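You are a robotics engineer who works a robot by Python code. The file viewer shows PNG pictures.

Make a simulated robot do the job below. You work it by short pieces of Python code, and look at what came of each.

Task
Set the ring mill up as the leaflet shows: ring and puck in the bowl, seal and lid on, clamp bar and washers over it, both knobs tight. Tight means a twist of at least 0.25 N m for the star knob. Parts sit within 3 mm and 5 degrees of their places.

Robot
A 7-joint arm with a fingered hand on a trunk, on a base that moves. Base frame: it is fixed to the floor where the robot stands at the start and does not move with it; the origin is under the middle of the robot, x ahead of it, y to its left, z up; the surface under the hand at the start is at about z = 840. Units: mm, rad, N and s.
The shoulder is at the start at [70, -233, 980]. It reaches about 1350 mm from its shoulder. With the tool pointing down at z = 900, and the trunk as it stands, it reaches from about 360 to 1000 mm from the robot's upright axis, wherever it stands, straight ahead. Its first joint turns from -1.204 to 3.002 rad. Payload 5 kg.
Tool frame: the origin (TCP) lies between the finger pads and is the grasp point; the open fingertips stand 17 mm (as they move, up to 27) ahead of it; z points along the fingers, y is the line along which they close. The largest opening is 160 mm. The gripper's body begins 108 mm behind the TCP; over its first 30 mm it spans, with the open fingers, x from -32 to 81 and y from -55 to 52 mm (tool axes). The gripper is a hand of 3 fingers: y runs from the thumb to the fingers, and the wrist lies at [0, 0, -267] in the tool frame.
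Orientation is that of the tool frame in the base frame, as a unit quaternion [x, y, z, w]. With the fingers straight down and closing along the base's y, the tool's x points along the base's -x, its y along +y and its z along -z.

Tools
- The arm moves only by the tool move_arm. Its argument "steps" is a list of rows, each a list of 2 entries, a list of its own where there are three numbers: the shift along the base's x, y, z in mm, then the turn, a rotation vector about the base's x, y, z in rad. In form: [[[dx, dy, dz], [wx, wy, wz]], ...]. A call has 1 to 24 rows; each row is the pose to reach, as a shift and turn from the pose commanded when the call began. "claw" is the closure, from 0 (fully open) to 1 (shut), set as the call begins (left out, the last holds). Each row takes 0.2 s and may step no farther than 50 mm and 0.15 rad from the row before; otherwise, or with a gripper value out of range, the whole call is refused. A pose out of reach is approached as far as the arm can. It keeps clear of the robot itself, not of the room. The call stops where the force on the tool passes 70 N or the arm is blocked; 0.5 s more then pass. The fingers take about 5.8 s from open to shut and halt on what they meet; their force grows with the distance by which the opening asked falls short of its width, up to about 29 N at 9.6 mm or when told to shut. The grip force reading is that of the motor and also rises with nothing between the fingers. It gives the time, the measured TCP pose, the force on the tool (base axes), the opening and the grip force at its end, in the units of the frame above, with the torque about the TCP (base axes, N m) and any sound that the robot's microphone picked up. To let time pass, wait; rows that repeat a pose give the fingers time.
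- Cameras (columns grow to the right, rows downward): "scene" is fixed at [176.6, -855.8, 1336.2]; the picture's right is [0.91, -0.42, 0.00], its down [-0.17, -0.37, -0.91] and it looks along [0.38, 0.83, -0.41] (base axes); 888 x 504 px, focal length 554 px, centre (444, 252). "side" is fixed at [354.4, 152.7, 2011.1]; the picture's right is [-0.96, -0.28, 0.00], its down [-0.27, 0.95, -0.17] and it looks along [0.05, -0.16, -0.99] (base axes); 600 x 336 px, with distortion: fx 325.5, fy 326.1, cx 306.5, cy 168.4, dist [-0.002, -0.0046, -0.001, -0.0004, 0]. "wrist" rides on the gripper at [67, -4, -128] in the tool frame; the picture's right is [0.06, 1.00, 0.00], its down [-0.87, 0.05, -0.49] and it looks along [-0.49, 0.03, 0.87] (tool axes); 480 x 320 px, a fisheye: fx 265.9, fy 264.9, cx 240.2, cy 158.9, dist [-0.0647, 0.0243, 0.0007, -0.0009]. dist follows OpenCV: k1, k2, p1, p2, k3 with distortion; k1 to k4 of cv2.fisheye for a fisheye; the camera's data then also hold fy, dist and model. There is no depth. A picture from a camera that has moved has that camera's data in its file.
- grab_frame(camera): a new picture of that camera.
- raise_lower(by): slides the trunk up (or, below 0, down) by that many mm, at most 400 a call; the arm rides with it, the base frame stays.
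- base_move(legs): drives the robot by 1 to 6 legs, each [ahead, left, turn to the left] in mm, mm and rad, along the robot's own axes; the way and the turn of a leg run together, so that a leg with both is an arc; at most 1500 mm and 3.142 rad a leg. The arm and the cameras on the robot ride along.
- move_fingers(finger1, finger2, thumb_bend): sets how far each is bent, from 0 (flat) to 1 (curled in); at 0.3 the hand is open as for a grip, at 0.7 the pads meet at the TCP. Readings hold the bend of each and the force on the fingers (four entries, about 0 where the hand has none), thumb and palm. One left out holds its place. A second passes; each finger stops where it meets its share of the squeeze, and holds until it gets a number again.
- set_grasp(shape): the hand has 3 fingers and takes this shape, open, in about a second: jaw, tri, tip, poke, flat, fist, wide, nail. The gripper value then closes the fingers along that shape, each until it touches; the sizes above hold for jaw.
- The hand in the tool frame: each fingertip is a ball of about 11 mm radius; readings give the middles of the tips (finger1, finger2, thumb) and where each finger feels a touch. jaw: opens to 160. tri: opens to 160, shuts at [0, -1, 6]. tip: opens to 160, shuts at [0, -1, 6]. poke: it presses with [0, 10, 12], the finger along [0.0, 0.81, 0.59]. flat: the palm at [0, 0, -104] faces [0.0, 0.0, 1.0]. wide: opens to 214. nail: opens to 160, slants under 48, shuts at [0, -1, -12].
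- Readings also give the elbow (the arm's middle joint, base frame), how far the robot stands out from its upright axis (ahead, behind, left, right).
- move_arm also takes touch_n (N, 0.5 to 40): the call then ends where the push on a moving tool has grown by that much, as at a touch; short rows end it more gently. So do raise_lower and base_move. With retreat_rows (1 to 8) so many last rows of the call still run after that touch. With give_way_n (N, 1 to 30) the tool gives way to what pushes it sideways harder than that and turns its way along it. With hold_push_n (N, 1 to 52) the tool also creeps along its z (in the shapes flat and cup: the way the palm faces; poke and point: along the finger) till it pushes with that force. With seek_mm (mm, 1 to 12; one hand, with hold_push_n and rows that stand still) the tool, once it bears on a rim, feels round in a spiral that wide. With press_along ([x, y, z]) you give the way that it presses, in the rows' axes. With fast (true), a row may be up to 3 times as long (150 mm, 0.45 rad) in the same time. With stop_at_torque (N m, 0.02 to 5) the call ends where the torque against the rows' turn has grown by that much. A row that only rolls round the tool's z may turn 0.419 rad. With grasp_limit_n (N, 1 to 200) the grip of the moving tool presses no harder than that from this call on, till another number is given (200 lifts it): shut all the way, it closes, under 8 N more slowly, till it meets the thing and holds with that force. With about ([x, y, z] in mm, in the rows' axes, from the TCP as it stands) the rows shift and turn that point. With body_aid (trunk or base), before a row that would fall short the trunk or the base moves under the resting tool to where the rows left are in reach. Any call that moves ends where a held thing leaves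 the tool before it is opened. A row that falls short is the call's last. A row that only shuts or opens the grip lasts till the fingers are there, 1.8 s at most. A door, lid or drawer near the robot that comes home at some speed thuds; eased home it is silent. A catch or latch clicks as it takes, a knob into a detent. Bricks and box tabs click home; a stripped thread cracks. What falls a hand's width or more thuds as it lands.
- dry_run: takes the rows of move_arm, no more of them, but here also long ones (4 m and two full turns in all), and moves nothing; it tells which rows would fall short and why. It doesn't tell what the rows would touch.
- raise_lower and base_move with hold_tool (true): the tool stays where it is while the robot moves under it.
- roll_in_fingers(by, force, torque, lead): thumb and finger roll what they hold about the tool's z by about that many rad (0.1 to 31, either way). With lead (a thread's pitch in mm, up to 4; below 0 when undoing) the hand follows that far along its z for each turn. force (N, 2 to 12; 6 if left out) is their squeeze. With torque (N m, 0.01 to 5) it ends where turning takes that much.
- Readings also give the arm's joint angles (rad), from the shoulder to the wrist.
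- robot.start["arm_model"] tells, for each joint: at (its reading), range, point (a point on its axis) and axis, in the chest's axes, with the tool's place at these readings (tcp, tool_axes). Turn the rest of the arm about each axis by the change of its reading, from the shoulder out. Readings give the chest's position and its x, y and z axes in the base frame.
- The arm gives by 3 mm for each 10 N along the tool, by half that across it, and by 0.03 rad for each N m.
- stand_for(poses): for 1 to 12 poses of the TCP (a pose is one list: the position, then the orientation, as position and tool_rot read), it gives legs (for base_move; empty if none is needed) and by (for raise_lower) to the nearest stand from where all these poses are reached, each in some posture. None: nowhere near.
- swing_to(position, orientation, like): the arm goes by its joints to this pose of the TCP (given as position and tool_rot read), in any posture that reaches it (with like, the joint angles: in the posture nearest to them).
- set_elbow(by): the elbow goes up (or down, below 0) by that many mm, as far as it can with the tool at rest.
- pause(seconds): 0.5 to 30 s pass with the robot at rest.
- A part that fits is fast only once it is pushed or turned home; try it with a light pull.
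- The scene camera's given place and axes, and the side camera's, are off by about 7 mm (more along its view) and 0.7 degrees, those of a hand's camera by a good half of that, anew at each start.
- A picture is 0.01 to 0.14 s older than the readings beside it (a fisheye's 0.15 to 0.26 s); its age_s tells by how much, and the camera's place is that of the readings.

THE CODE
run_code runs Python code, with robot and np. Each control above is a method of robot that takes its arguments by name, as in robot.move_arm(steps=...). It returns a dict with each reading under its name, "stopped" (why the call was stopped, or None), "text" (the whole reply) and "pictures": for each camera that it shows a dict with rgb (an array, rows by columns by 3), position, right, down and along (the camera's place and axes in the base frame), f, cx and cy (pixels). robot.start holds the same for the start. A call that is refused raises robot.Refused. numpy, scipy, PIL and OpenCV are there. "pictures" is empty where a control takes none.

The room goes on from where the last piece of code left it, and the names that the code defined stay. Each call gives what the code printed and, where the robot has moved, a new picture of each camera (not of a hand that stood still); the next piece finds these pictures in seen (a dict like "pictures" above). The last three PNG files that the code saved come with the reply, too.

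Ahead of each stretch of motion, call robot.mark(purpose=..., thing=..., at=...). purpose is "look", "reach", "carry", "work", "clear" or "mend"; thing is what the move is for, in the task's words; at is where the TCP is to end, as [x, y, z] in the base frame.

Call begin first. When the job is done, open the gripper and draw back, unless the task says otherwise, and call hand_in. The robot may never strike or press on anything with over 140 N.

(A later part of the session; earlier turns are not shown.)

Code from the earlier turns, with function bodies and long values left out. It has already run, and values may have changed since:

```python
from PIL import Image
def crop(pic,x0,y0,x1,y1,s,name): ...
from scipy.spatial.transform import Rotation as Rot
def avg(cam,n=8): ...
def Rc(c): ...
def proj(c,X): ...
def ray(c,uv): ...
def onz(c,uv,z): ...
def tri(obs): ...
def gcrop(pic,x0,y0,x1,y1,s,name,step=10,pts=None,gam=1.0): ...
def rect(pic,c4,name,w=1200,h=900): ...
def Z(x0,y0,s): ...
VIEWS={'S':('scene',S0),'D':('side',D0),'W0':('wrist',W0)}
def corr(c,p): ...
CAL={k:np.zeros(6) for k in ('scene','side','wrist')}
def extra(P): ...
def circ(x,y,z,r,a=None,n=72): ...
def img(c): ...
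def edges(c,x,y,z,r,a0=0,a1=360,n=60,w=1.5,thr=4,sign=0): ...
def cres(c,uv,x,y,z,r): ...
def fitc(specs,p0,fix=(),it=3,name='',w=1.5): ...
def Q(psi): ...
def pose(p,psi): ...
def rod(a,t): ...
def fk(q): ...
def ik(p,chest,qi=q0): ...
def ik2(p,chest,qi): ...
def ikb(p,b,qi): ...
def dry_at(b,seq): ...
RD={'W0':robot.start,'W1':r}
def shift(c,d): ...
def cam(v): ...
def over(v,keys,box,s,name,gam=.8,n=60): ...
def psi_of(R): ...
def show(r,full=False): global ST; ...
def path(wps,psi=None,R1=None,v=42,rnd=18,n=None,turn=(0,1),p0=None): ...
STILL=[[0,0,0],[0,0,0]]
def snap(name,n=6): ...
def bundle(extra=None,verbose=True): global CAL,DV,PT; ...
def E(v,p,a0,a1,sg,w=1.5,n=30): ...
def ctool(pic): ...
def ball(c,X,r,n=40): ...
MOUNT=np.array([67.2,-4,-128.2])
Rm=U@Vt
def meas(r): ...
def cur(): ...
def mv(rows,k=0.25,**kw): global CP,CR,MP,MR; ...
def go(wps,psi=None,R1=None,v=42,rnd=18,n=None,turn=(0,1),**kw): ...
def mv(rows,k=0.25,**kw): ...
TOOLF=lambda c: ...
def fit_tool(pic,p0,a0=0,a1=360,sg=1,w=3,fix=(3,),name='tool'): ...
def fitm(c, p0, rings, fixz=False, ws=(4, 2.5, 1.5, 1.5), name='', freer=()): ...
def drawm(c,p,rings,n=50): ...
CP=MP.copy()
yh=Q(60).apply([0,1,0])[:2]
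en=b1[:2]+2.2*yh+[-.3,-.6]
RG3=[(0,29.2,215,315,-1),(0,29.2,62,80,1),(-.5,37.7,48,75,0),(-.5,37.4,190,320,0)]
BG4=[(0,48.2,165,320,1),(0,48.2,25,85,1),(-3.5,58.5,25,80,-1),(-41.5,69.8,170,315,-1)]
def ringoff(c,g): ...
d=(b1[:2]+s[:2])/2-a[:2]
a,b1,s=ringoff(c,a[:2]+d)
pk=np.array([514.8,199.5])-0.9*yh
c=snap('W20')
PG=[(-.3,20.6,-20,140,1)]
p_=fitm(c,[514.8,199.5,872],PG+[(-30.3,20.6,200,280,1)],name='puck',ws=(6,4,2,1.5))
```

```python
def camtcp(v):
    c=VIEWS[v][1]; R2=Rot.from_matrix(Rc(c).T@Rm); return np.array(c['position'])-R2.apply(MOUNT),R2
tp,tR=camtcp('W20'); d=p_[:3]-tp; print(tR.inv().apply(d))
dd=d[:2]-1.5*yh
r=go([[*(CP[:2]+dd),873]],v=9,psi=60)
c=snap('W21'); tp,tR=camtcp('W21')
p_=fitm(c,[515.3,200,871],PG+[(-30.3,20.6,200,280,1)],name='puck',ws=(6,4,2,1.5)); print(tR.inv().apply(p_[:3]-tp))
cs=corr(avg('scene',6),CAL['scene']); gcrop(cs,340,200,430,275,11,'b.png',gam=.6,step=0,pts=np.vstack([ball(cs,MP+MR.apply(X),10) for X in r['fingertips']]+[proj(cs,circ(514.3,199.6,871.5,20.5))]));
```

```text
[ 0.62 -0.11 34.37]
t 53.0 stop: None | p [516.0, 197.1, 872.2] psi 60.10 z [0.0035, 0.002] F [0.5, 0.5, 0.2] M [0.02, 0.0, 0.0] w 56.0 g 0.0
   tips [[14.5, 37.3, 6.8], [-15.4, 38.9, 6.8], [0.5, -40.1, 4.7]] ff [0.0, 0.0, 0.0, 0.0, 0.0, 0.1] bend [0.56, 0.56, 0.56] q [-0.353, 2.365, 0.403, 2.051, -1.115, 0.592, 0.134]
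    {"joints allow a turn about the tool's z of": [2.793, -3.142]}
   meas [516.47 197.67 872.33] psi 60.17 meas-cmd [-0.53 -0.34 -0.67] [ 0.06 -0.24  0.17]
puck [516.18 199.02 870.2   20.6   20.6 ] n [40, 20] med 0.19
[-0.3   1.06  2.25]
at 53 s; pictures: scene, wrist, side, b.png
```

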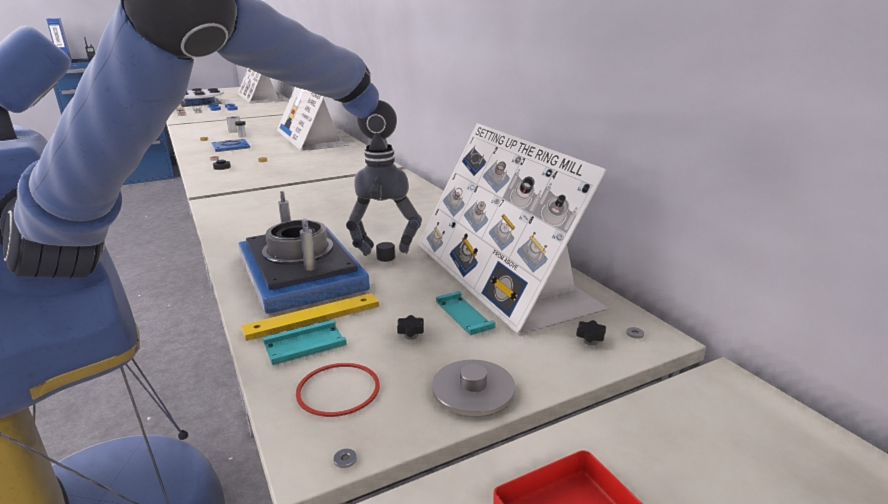

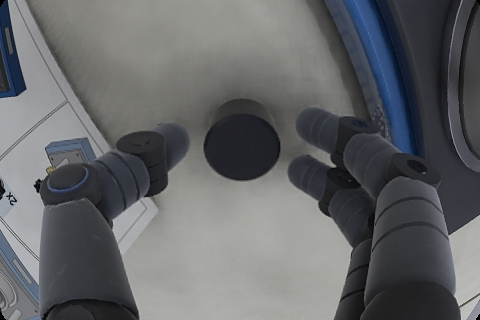

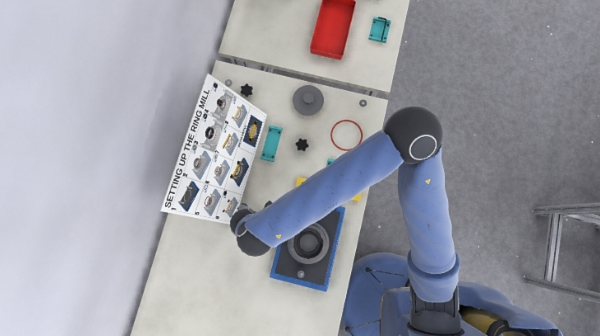

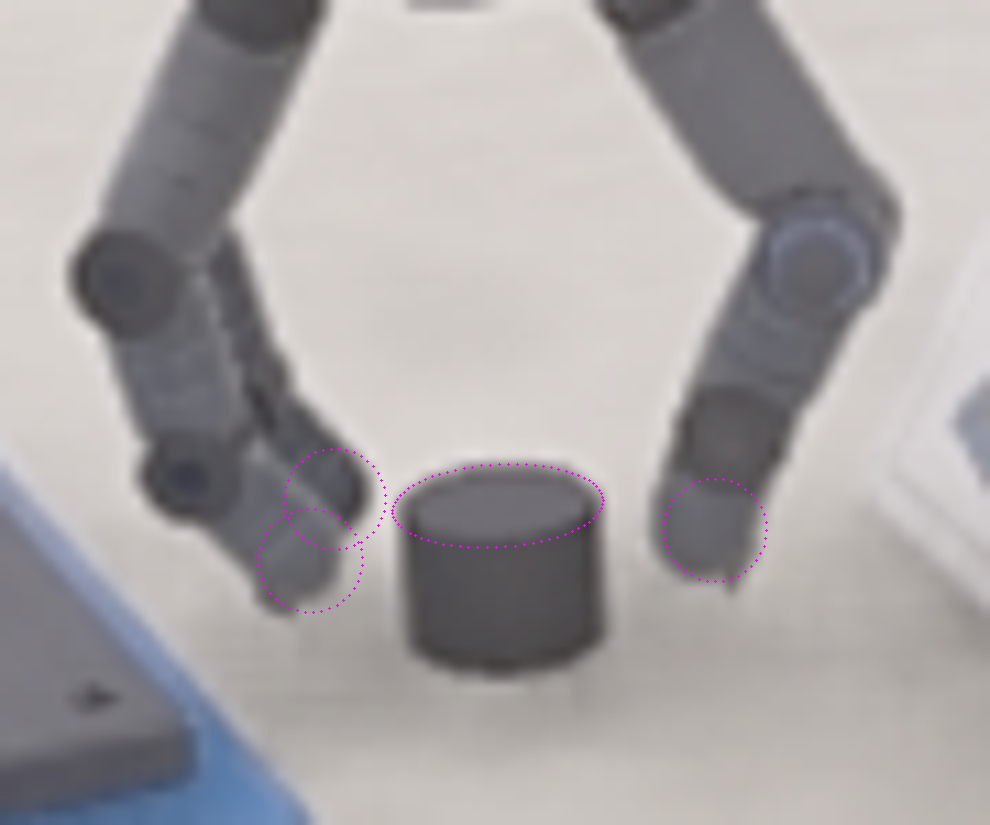

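```python
r=mv([STILL],claw=1,grasp_limit_n=9,k=.1)
c=snap('W22',4); tp,tR=camtcp('W22')
PG2=PG+[(-30.3,20.6,215,265,1)]
p_=fitm(c,p_,[(-.3,20.6,0,110,1),(-.3,20.2,190,290,1),PG2[1]],name='puck',ws=(6,4,2,1.5)); print(tR.inv().apply(p_[:3]-tp))
gcrop(c,120,40,360,240,4,'a.png',gam=.5,pts=proj(c,circ(*p_[:4])),step=0);
```

```text
t 54.9 stop: None | p [516.0, 197.1, 872.3] psi 60.10 z [0.0035, 0.002] F [0.5, 0.3, 0.2] M [0.02, 0.01, 0.0] w 31.8 g 7.4
   tips [[14.7, 23.9, 5.6], [-14.6, 27.8, 8.1], [-0.1, -28.8, 5.6]] ff [2.7, 3.3, 0.0, 0.1, 6.5, 0.0] bend [0.63, 0.61, 0.62] q [-0.353, 2.365, 0.403, 2.051, -1.115, 0.592, 0.134]
    {'mean force': [0.0, 0.13, 0.18], 'touch': [[10.0, 16.9, 6.3], [-11.0, 20.2, 6.2], [-1.6, -20.2, 4.6]], "joints allow a turn about the tool's z of": [2.793, -3.142]}
   meas [516.51 197.68 872.44] psi 60.16 meas-cmd [-0.35 -0.24 -0.4 ] [ 0.05 -0.18  0.12]
puck [515.48 198.25 874.22  20.6   20.2   20.6 ] n [27, 24, 0] med 0.11
[ 0.78  1.33 -1.65]
at 55 s; pictures: scene, wrist, side, a.png
```

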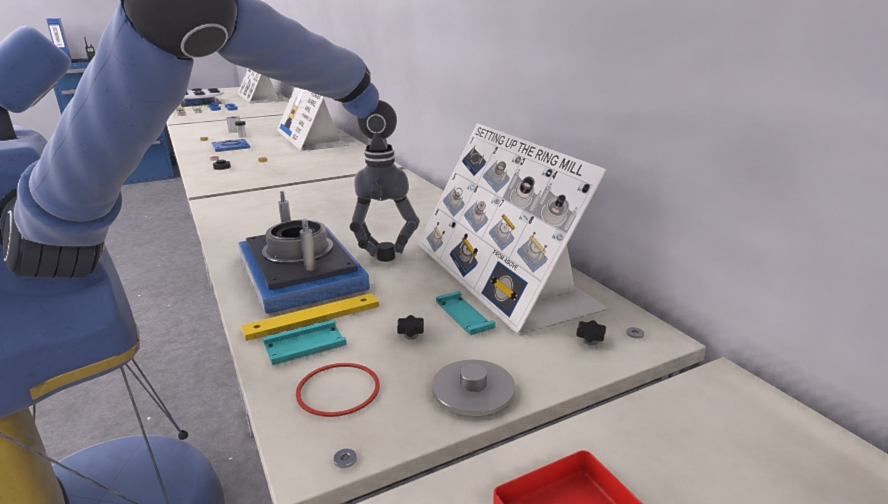

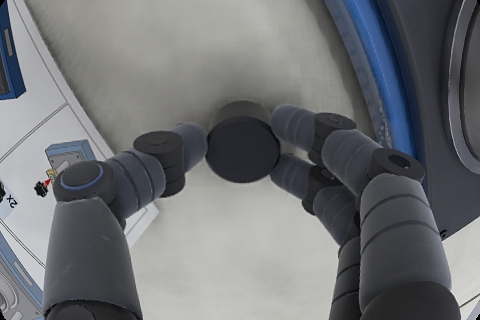

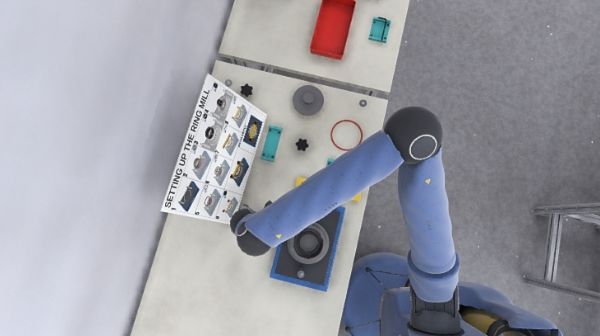

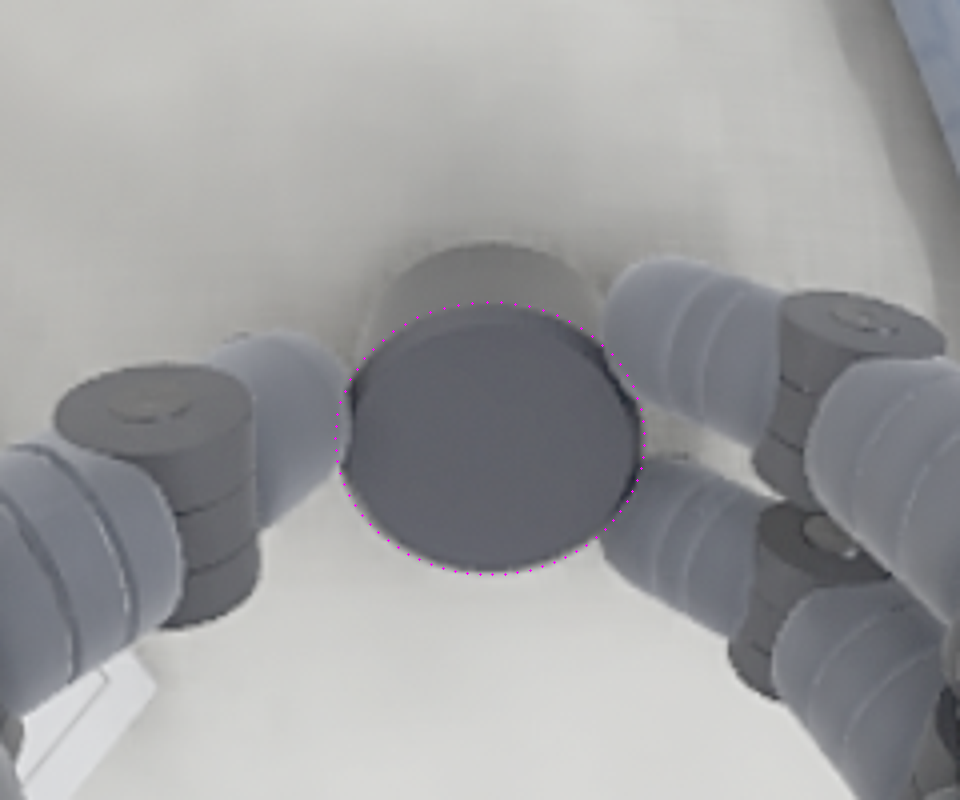

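```python
tg=np.array([333.6,210.8])-Q(60).apply([-.3,1.3,0])[:2]
robot.mark(purpose="carry",thing="puck",at=[*tg,947])
rows=path([[CP[0],CP[1],945],[440,206,990],[*tg,990],[*tg,964]],psi=60,v=26,rnd=14)
r=mv([[[0,0,.3],[0,0,0]]]+rows,grasp_limit_n=12)
c=snap('W23'); tp,tR=camtcp('W23')
p_=fitm(c,tp+tR.apply([-.5,1.3,2.3]),[(-.3,20.6,0,110,1),PG2[1]],name='puck',ws=(5,3,2,1.5)); print(tR.inv().apply(p_[:3]-tp))
BG5=[(0,48.2,165,320,1),(-41.5,69.8,170,315,-1)]
b1=fitm(c,[333.5,211,940],BG5,name='bowl',fixz=True,ws=(5,4,3,2))
RG4=[(0,29.2,190,300,0),(-.5,37.4,180,310,0)]
a=fitm(c,[333,211,929.6],RG4,name='ring',fixz=True)
gcrop(c,120,10,360,240,4,'a.png',gam=.5,pts=np.vstack([proj(c,circ(*p_[:4])),drawm(c,a,RG4,20),drawm(c,b1,BG5,20)]),step=0);
```

```text
t 58.2 stop: None | p [334.4, 210.1, 962.8] psi 60.10 z [0.0045, 0.0003] F [0.3, 0.3, -2.7] M [-0.03, -0.03, -0.02] w 31.1 g 11.5
   tips [[14.7, 23.9, 5.6], [-14.9, 26.5, 6.6], [-0.1, -28.8, 5.6]] ff [5.1, 5.5, 0.0, 0.0, 10.9, 0.0] bend [0.63, 0.62, 0.61] q [0.005, 2.306, 0.473, 2.356, -1.236, 0.791, 0.314]
    {'touch': [[9.3, 17.0, 5.9], [-10.6, 20.2, 6.3], [-0.7, -19.5, 4.7]], "joints allow a turn about the tool's z of": [2.618, -3.316]}
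   meas [334.47 210.46 963.02] psi 60.11 meas-cmd [-0.1   0.57 -0.98] [ 0.   -0.27  0.11]
puck [334.09 213.72 958.94  20.6   20.6 ] n [24, 1] med 0.15
[-2.27  1.85  4.29]
bowl [332.53 210.39 940.    48.2   69.8 ] n [36, 35] med 0.87
ring [331.27 211.51 929.6   29.2   37.4 ] n [25, 24] med 0.21
at 58 s; pictures: scene, wrist, side, a.png
```

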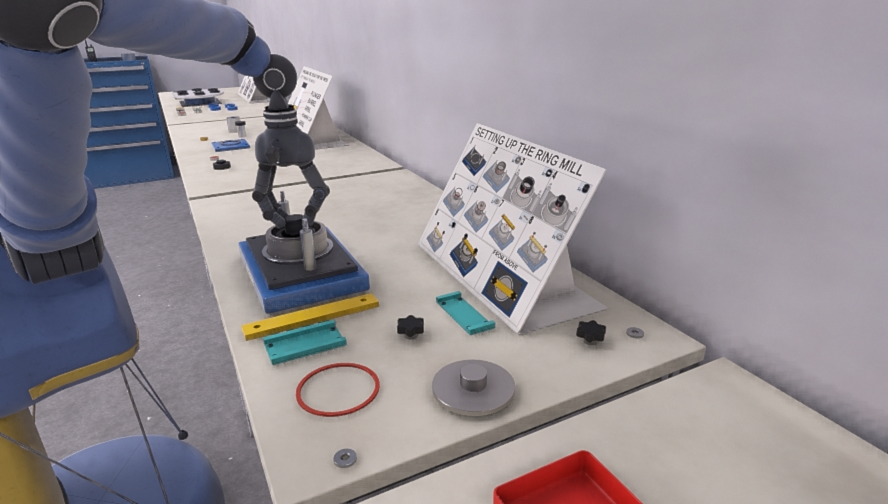

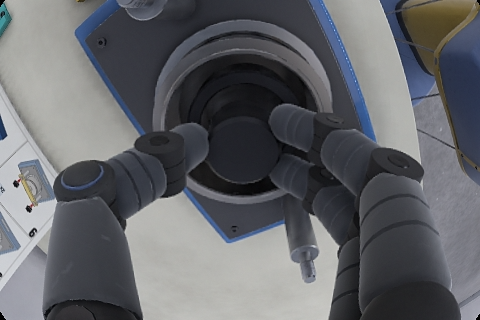

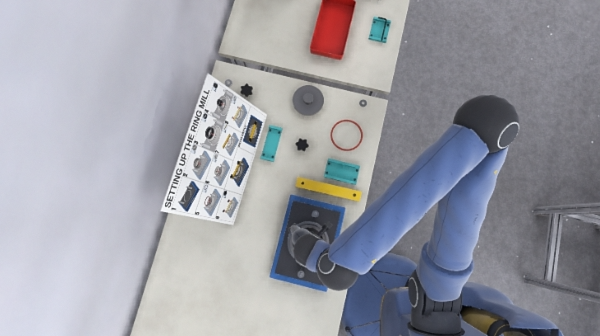

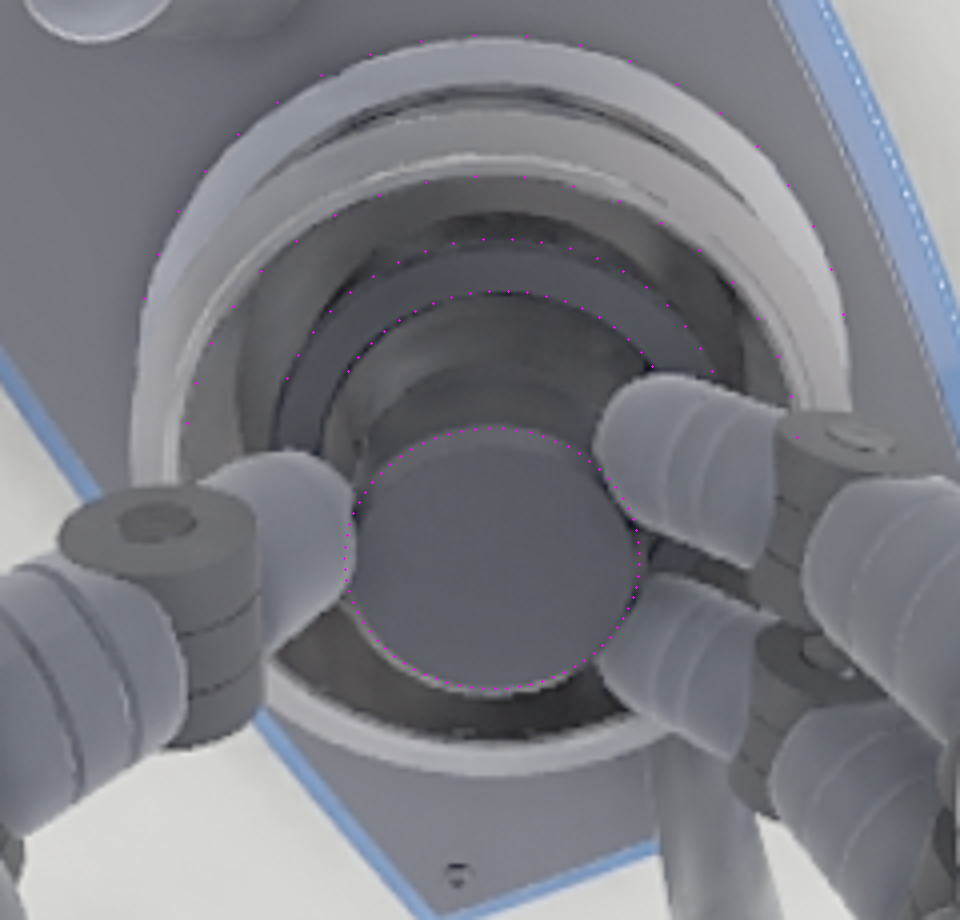

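```python
rows=[[[-.5,-.7,-3],[0,0,0]]]+[[[-.8,-1.3,-z],[0,0,0]] for z in (7,10.5,13,14.7,15.8)]
r=mv(rows,touch_n=1.8,grasp_limit_n=8)
c=snap('W24'); tp,tR=camtcp('W24')
p_=fitm(c,tp+tR.apply([-1,1.5,2.3]),[(-.3,20.6,0,110,1)],name='puck',fixz=True,ws=(5,3,2,1.5)); print(tR.inv().apply(p_[:3]-tp))
b1=fitm(c,[333.5,211,940],BG4,name='bowl',ws=(5,4,3,2))
a=fitm(c,[332,211,b1[2]-10.4],RG4,name='ring',fixz=True)
gcrop(c,120,10,360,240,4,'a.png',gam=.5,pts=np.vstack([proj(c,circ(*p_[:4])),drawm(c,a,RG4,20),drawm(c,b1,BG4,20)]),step=0);
```

```text
t 60.3 stop: stopped in row 6: the force on the tool changed by as much as was asked; the commanded pose now lies on the row's line, as far along as the tool got | p [333.3, 210.6, 949.3] psi 60.10 z [0.0052, 0.003] F [0.5, -0.3, -2.3] M [0.07, 0.04, -0.04] w 31.6 g 7.8
   tips [[14.7, 23.9, 5.6], [-14.9, 26.5, 6.6], [-0.1, -28.8, 5.6]] ff [3.7, 5.8, 0.0, 0.1, 8.3, 0.0] bend [0.63, 0.62, 0.61] q [-0.003, 2.292, 0.466, 2.375, -1.225, 0.766, 0.33]
    {'touch': [[10.0, 16.9, 6.6], [-12.9, 20.5, 9.0], [-1.9, -20.1, 4.9]], "joints allow a turn about the tool's z of": [2.618, -3.316], 'stopped in row 6': "the force on the tool changed by as much as was asked; the commanded pose now lies on the row's line, as far along as the tool got"}
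   meas [332.99 210.34 949.17] psi 60.10 meas-cmd [-0.76  1.6   1.21] [ 0.16 -0.25  0.07]
   TEXT: ['touch: [[10.0, 16.9, 6.6], [-12.9, 20.5, 9.0], [-1.9, -20.1, 4.9]]', "joints allow a turn about the tool's z of: [2.618, -3.316]", "stopped in row 6: the force on the tool changed by as much as was asked; the commanded pose now lies on the row's line, as far along as the tool got"]
puck [331.65 211.67 946.73  20.6 ] n [9] med 0.09
[-0.85  1.69  2.3 ]
bowl [333.66 210.52 940.78  48.2   48.2   58.5   69.8 ] n [26, 15, 13, 29] med 0.49
ring [331.67 211.78 930.38  29.2   37.4 ] n [24, 23] med 0.30
at 60 s; pictures: scene, wrist, side, a.png
```

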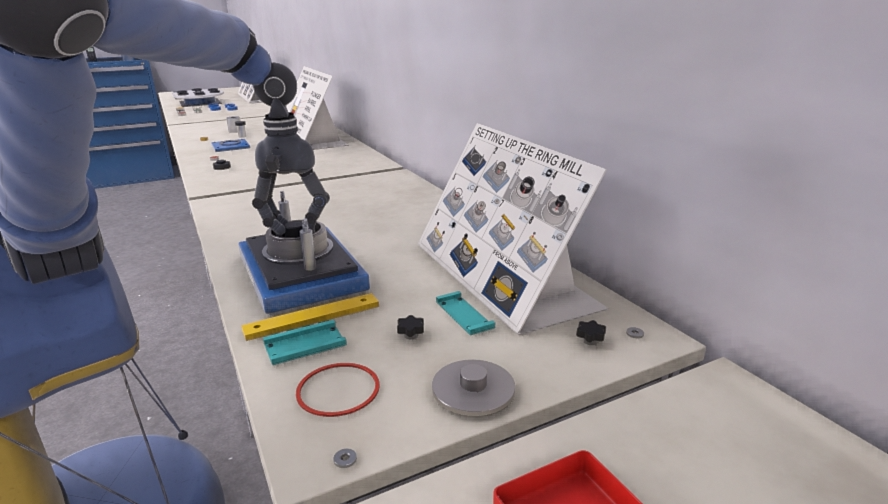

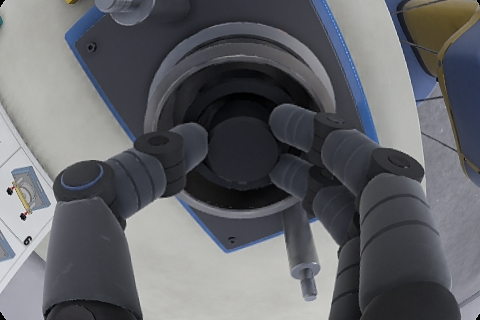

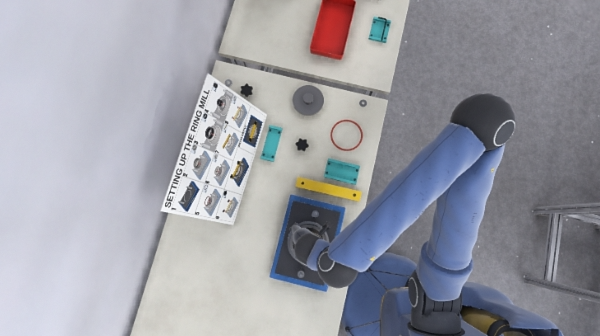

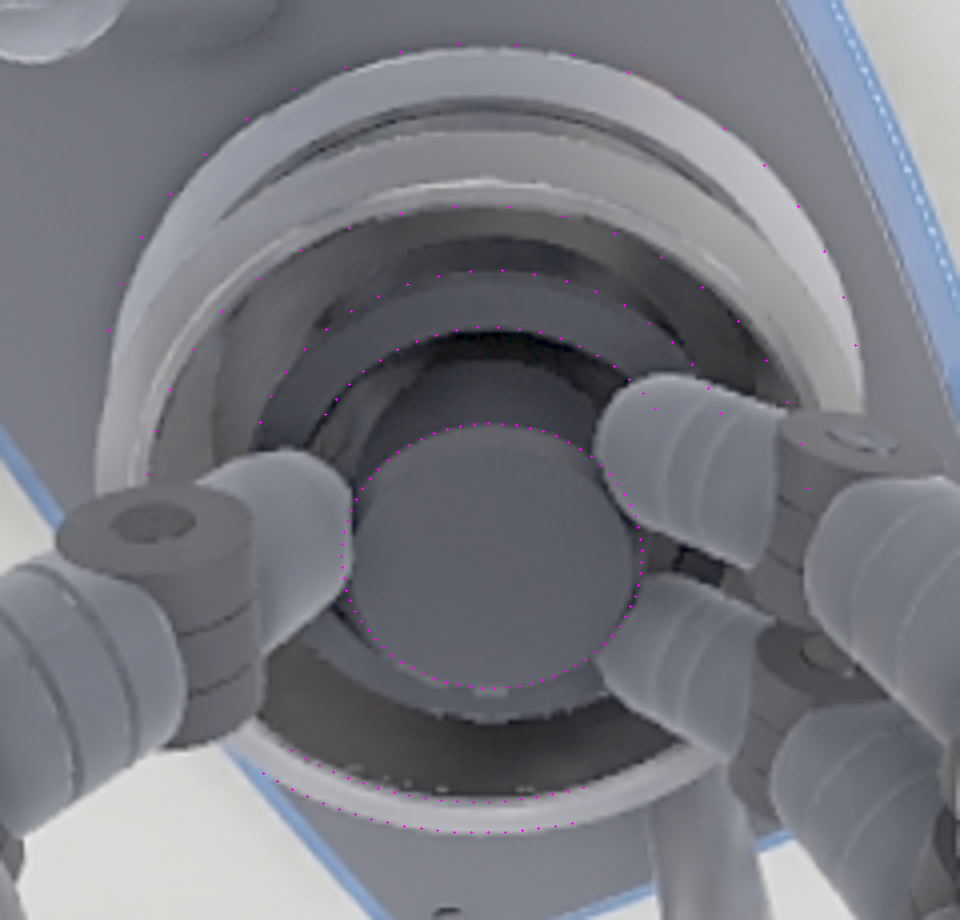

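```python
CP=MP.copy()
r=mv([[[1.0,-.6,.3],[0,0,0]],[[2.0,-1.2,1.6],[0,0,0]]],grasp_limit_n=6,k=.3)
robot.mark(purpose="clear",thing="puck",at=[335,209,985])
r=mv([STILL],claw=1-39/160,k=.1)
c=snap('W25',10)
b1=fitm(c,[333.5,211,940],BG4,name='bowl',ws=(5,4,3,2))
RG5=[(0,29.2,185,305,0),(-.5,37.4,180,310,0),(0,29.2,20,90,0),(-.5,37.4,25,85,0)]
a=fitm(c,[332,211,b1[2]-10.4],RG5,name='ring',fixz=True)
gcrop(c,120,10,360,240,5,'a.png',gam=.45,pts=np.vstack([proj(c,circ(*b1[:2],b1[2]-10.4,20.4,n=24)),drawm(c,a,RG5,20),drawm(c,b1,BG4,20)]),step=0);
```

```text
t 60.9 stop: None | p [336.6, 208.6, 950.2] psi 60.10 z [0.0045, 0.0003] F [0.5, -0.2, -2.8] M [0.01, 0.01, -0.01] w 31.6 g 6.4
   tips [[15.4, 24.1, 7.6], [-14.9, 26.5, 6.6], [-0.1, -28.8, 5.6]] ff [2.9, 3.9, 0.0, 0.0, 6.6, 0.1] bend [0.63, 0.62, 0.61] q [-0.005, 2.293, 0.464, 2.368, -1.227, 0.766, 0.323]
    {'touch': [[10.1, 17.0, 6.5], [-11.3, 19.8, 6.6], [-1.5, -20.2, 5.1]], "joints allow a turn about the tool's z of": [2.618, -3.316]}
   meas [336.34 208.43 950.41] psi 60.15 meas-cmd [ 1.35 -0.7  -0.36] [-0.21  0.06  0.06]
t 61.9 stop: None | p [336.3, 208.2, 950.4] psi 60.10 z [0.0062, 0.0013] F [0.4, 0.8, -0.2] M [0.02, -0.02, -0.01] w 38.1 g 0.0
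   tips [[14.8, 29.8, 5.5], [-14.8, 30.8, 7.1], [0.5, -32.8, 4.7]] ff [0.1, 0.0, 0.0, 0.0, 0.0, 0.0] bend [0.6, 0.6, 0.61] q [-0.003, 2.293, 0.463, 2.37, -1.227, 0.764, 0.321]
    {'mean force': [0.33, -0.1, -1.32], "joints allow a turn about the tool's z of": [2.618, -3.316]}
   meas [336.07 208.04 950.57] psi 60.16 meas-cmd [ 0.67 -0.89 -0.09] [-0.11 -0.03  0.05]
bowl [334.21 210.12 940.54  48.2   48.2   58.5   69.8 ] n [24, 14, 13, 36] med 0.34
ring [333.77 210.7  930.14  29.2   37.4   29.2   37.4 ] n [23, 19, 15, 9] med 0.26
at 62 s; pictures: scene, wrist, side, a.png
```

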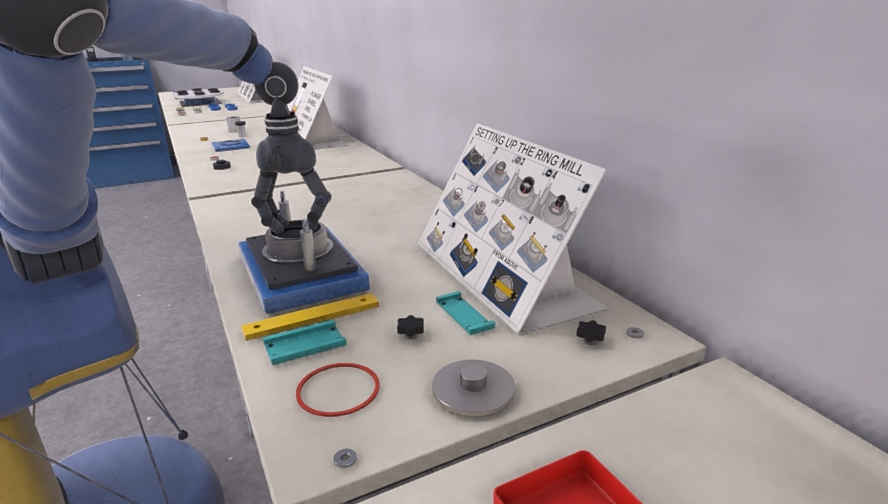

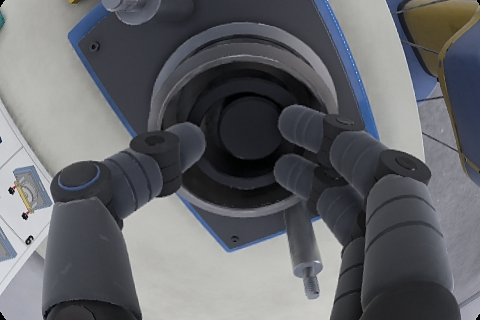

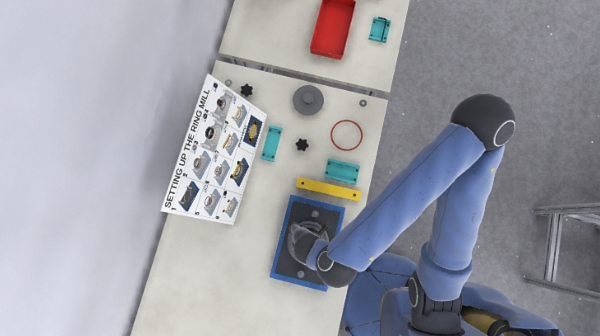

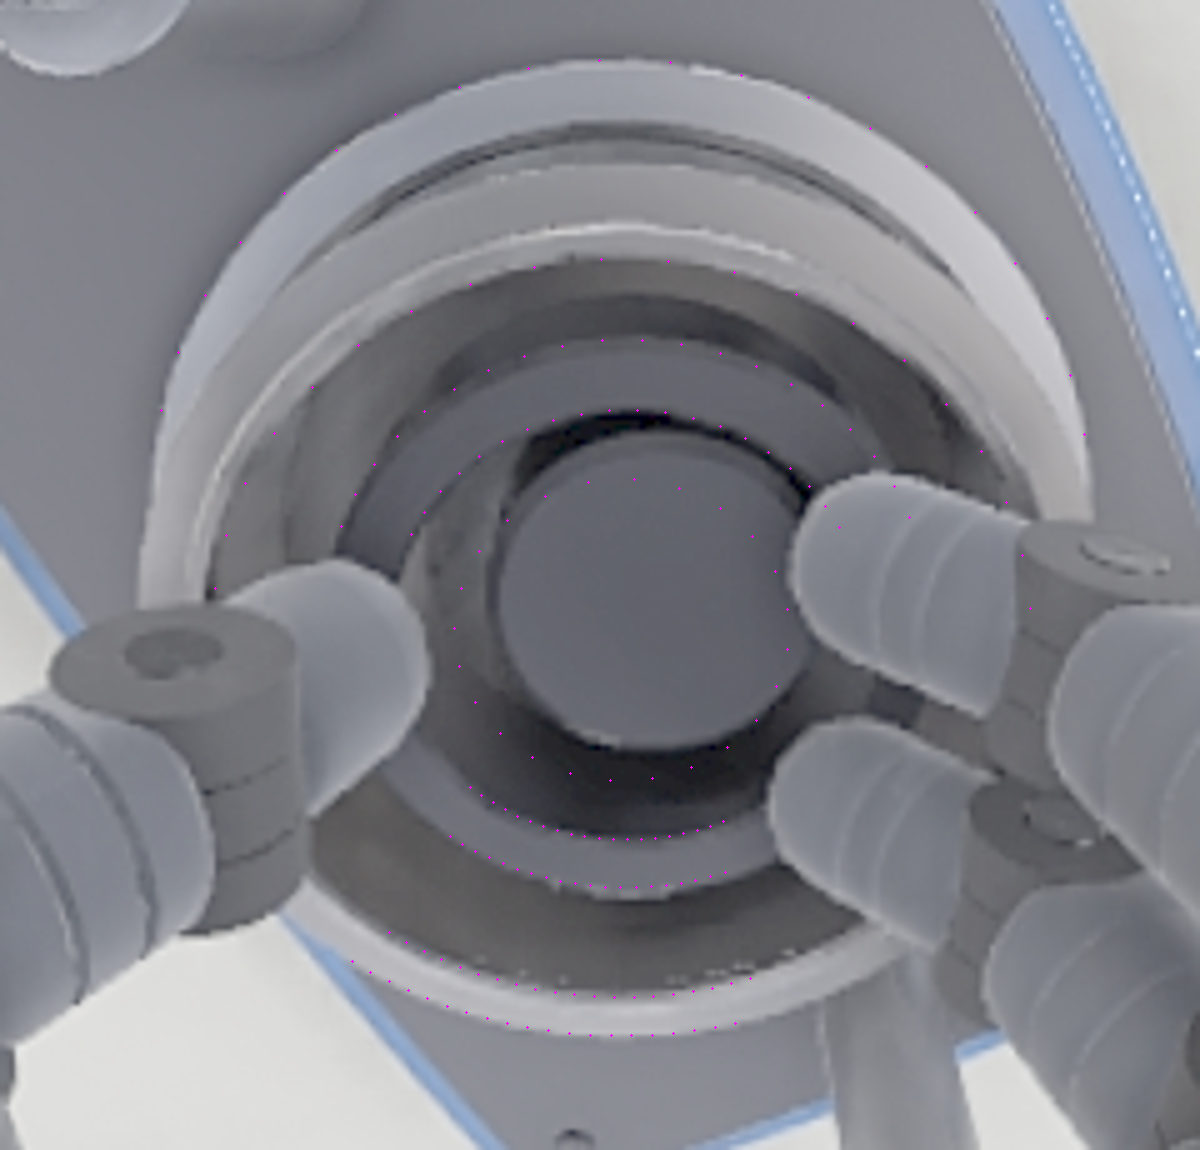

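```python
PG3=[(-.3,20.4,-70,120,0),(-.3,20.4,200,290,0)]
p_=fitm(c,onz(c,[Z(120,10,5)(660,592)],930)[0],PG3,name='puck',fixz=True)
tp,tR=camtcp('W25'); ctr=(b1[:2]*2+a[:2])/3; off=p_[:2]-ctr; print('off',off,Q(60).inv().apply([*off,0]))
st=CP[:2]+(ctr+Q(60).apply([3,1.5,0])[:2]-tp[:2])
robot.mark(purpose="mend",thing="puck",at=[*(st-off),946])
r=go([[*st,952.5]],n=4,claw=1,k=.2)
rows=[[[0,0,-z],[0,0,0]] for z in np.arange(1.2,12,1.2)]
r=mv(rows,touch_n=5)
c=snap('W26',6)
gcrop(c,120,10,360,240,5,'a.png',gam=.45,step=0);
```

```text
puck [327.6  206.98 930.    20.4   20.4 ] n [34, 22] med 0.33
off [-6.46 -3.33] [6.11 3.93 0.  ]
t 64.4 stop: None | p [332.5, 207.7, 953.1] psi 60.26 z [0.0062, 0.0013] F [0.3, 1.4, 0.7] M [-0.01, 0.02, -0.03] w 0.1 g 3.0
   tips [[15.2, 6.9, 6.5], [-14.9, 6.0, 6.2], [-0.2, -8.2, 5.3]] ff [0.0, 0.0, 0.0, 0.0, 0.0, 0.0] bend [0.71, 0.71, 0.7] q [0.005, 2.292, 0.464, 2.374, -1.23, 0.771, 0.323]
    {"joints allow a turn about the tool's z of": [2.618, -3.316]}
   meas [331.99 208.09 953.36] psi 60.23 meas-cmd [ 1.1  -1.33  0.86] [-0.06 -0.09  0.11]
t 66.5 stop: stopped in row 6: the force on the tool changed by as much as was asked; the commanded pose now lies on the row's line, as far along as the tool got | p [331.4, 208.3, 947.7] psi 60.26 z [0.0062, 0.0013] F [0.1, 0.6, 0.9] M [0.0, 0.0, 0.01] w 0.1 g 6.0
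   tips [[14.5, 5.8, 5.8], [-15.6, 4.8, 5.7], [0.5, -7.0, 3.7]] ff [0.0, 0.1, 0.0, 0.0, 0.0, 0.0] bend [0.71, 0.72, 0.7] q [0.002, 2.288, 0.461, 2.379, -1.227, 0.764, 0.328]
    {"joints allow a turn about the tool's z of": [2.618, -3.316], 'stopped in row 6': "the force on the tool changed by as much as was asked; the commanded pose now lies on the row's line, as far along as the tool got"}
   meas [331.23 207.96 948.26] psi 60.21 meas-cmd [ 0.12 -1.19  7.59] [-0.03 -0.06  0.08]
   TEXT: ["joints allow a turn about the tool's z of: [2.618, -3.316]", "stopped in row 6: the force on the tool changed by as much as was asked; the commanded pose now lies on the row's line, as far along as the tool got"]
at 67 s; pictures: scene, wrist, side, a.png
```

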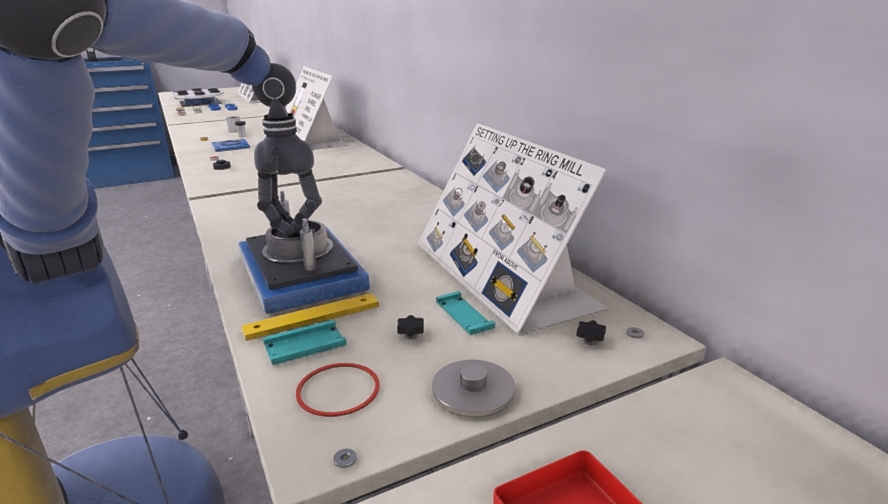

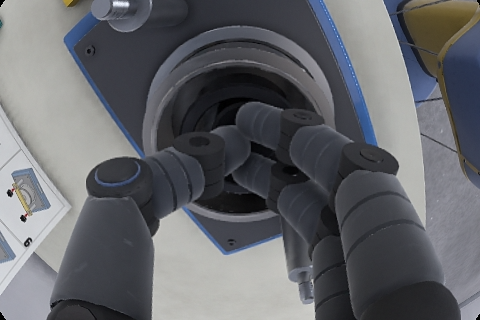

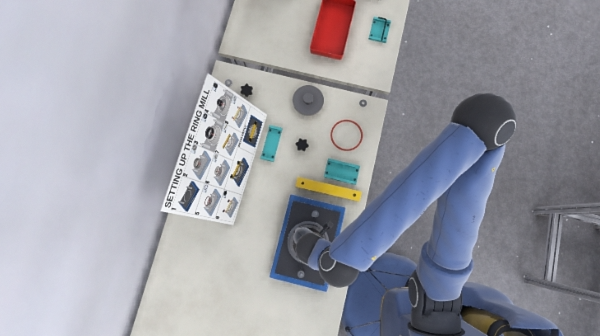

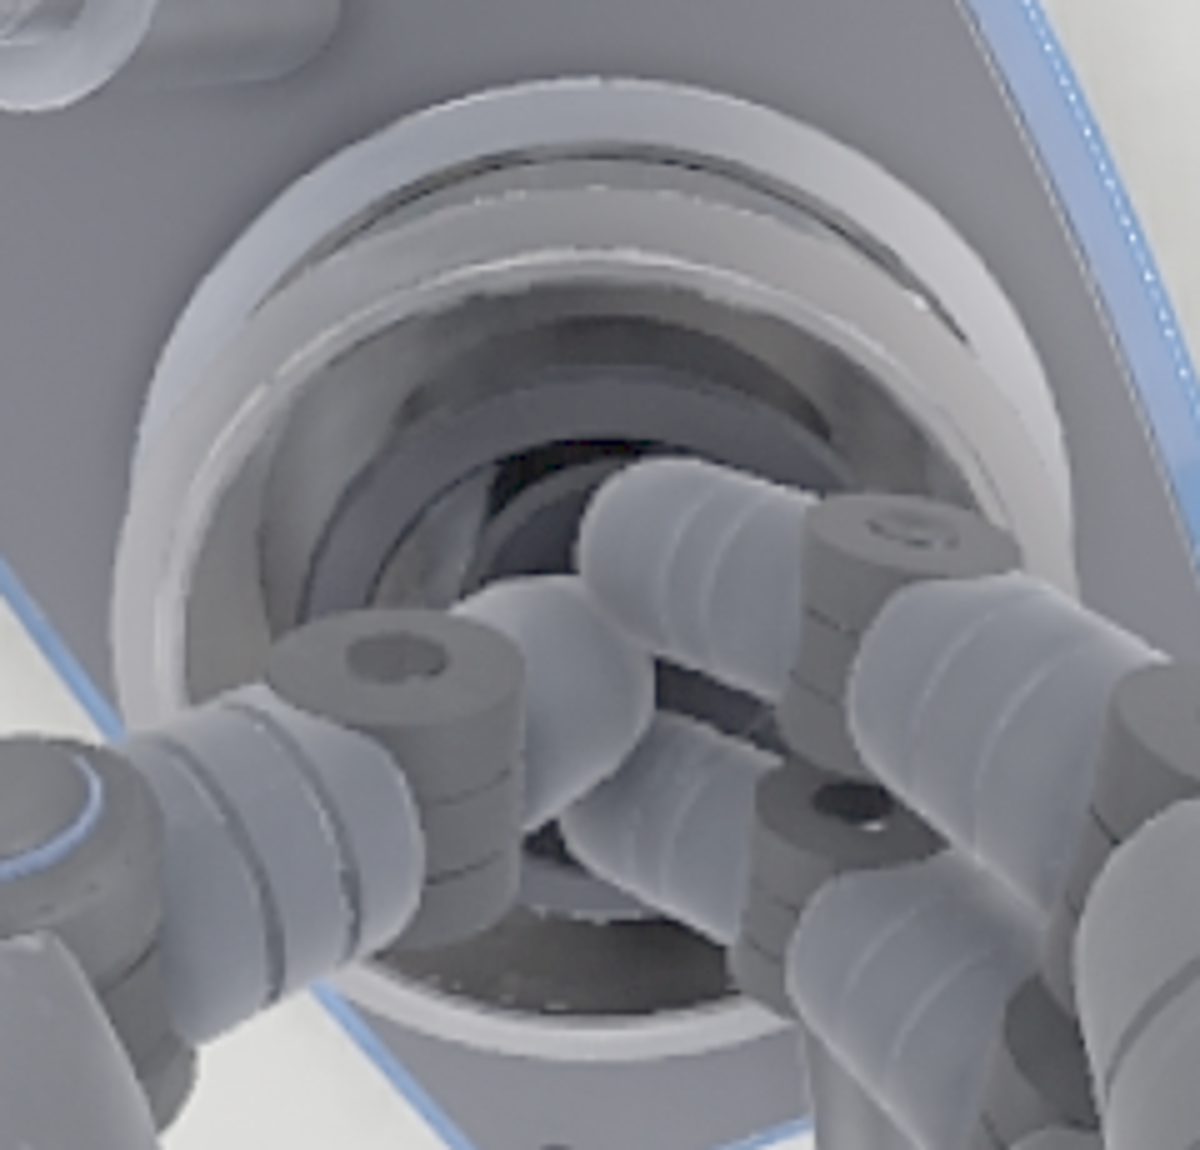

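```python
r=mv([[[0,0,-1.5],[0,0,0]],[[0,0,-3],[0,0,0]]],k=0)
```

```text
t 67.3 stop: None | p [331.3, 208.3, 947.4] psi 60.26 z [0.0082, -0.0022] F [1.9, -0.6, 9.3] M [-0.02, -0.09, 0.0] w 0.1 g 6.0
   tips [[14.5, 5.8, 5.8], [-14.7, 5.8, 5.3], [0.5, -7.0, 3.7]] ff [0.1, 0.0, 0.1, 0.0, 10.6, 0.0] bend [0.71, 0.72, 0.7] q [0.002, 2.288, 0.461, 2.382, -1.227, 0.761, 0.33]
    {'touch': [None, None, [1.0, -6.1, 13.6]], "joints allow a turn about the tool's z of": [2.618, -3.316]}
   meas [330.98 207.93 946.73] psi 60.25 meas-cmd [-0.23  0.06  1.73] [-0.12 -0.12  0.03]
at 67 s; pictures: scene, wrist, side
```

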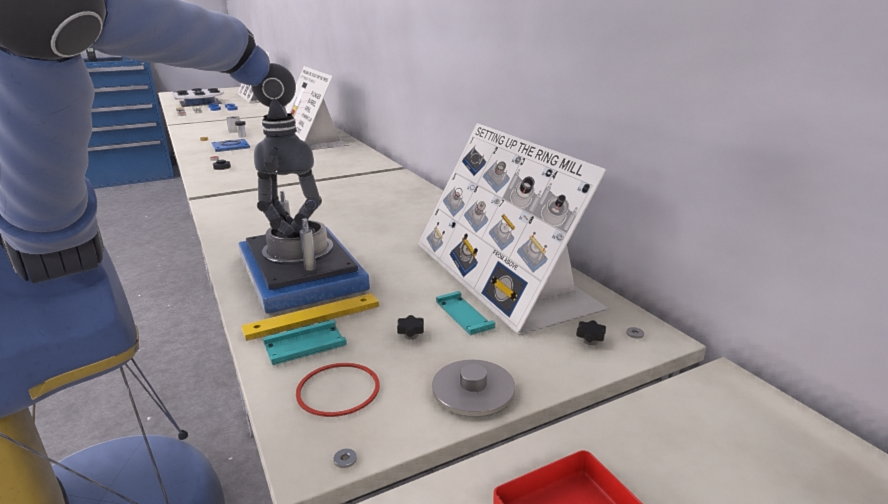

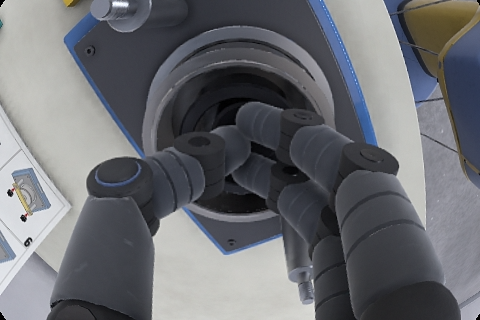

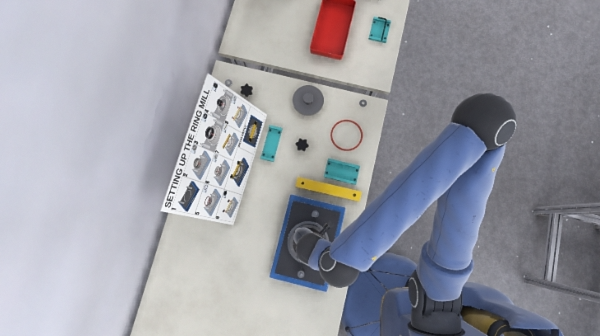

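```python
d=-off
r=mv([[[*(d*u),.7],[0,0,0]] for u in (.2,.5,.8,1)],k=0)
c=snap('W27',10)
def puckoff(c,g):
    b1=fitm(c,[333.5,211,940],BG4,name='bowl',ws=(5,4,3,2))
    a=fitm(c,[*b1[:2],b1[2]-10.4],RG3,name='ring',fixz=True)
    gcrop(c,150,40,330,220,6,'a.png',gam=.45,pts=np.vstack([proj(c,circ(*b1[:2],b1[2]-10.4,20.4,n=36)),drawm(c,a,RG3,12)]),step=0); return a,b1
a,b1=puckoff(c,None)
```

```text
t 68.4 stop: None | p [336.8, 212.6, 948.2] psi 60.16 z [0.0045, 0.0003] F [-1.9, -0.5, 7.8] M [-0.03, 0.01, 0.02] w 0.1 g 5.8
   tips [[15.2, 6.9, 5.9], [-14.7, 5.8, 5.3], [0.0, -6.8, 4.1]] ff [0.0, 0.0, 0.0, 0.0, 8.4, 0.0] bend [0.71, 0.72, 0.7] q [-0.016, 2.299, 0.466, 2.368, -1.218, 0.759, 0.33]
    {'touch': [None, None, [1.1, -4.4, 11.6]], "joints allow a turn about the tool's z of": [2.618, -3.316]}
   meas [336.39 212.49 948.31] psi 60.15 meas-cmd [-1.28  1.29  2.62] [-0.1   0.09 -0.07]
bowl [334.17 212.6  940.93  48.2   48.2   58.5   69.8 ] n [24, 15, 12, 36] med 0.44
ring [333.88 214.58 930.53  29.2   29.2   37.7   37.4 ] n [12, 5, 10, 22] med 0.33
at 68 s; pictures: scene, wrist, side, a.png
```

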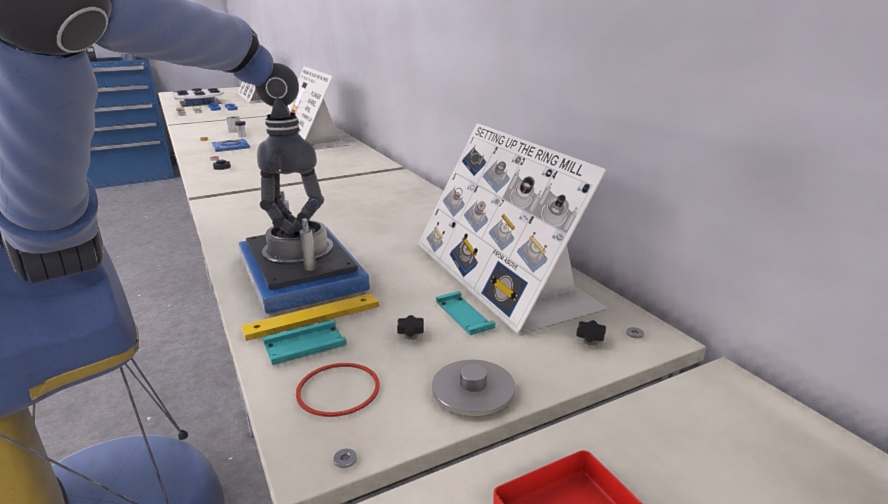

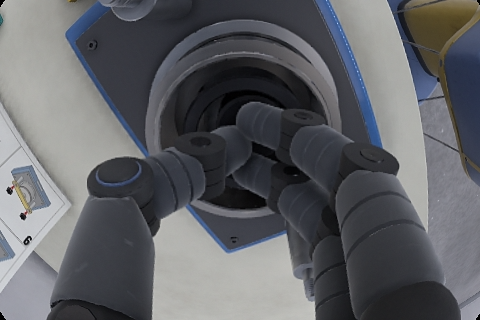

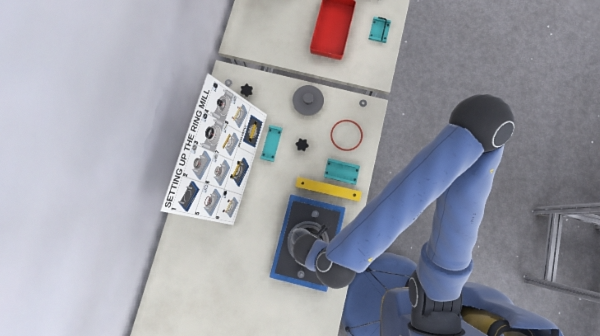

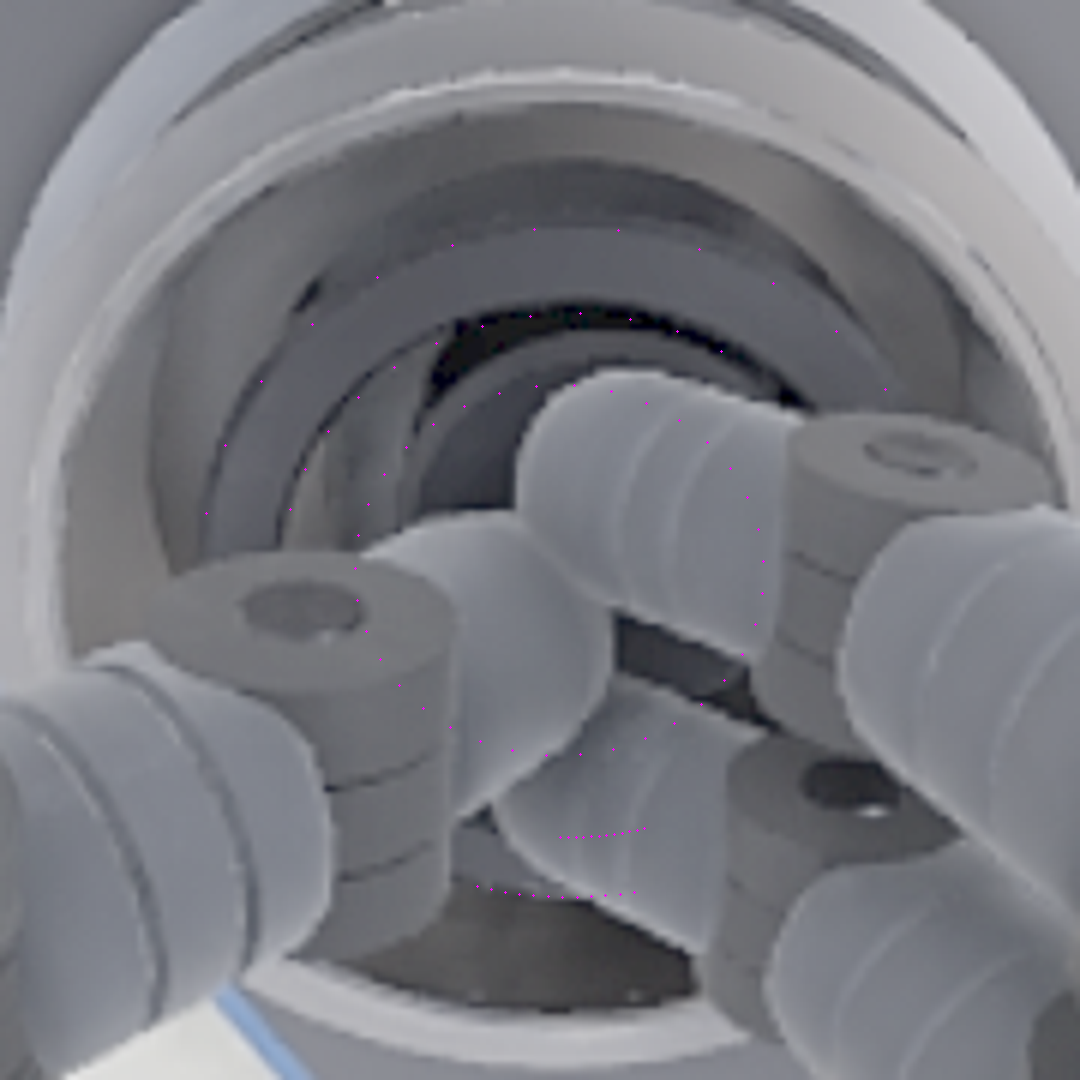

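```python
ims=[]
for v in ('W0','W4','W5','W10','W21','W3'):
    im=gcrop(VIEWS[v][1],40,105,250,185,4,None,gam=.55); ims.append(im); print(v,RD[v]['width'],RD[v]['fingertips'][2])
Image.fromarray(np.vstack([np.hstack(ims[i:i+2]) for i in (0,2,4)])).save('a.png')
```

```text
W0 159.8 [-0.5, -91.2, 4.5]
W4 139.0 [-0.2, -82.8, 4.8]
W5 107.2 [0.1, -68.4, 4.9]
W10 67.0 [0.2, -46.2, 4.1]
W21 56.0 [0.5, -40.1, 4.7]
W3 0.1 [0.7, -9.4, 3.6]
at 68 s; pictures: a.png
```

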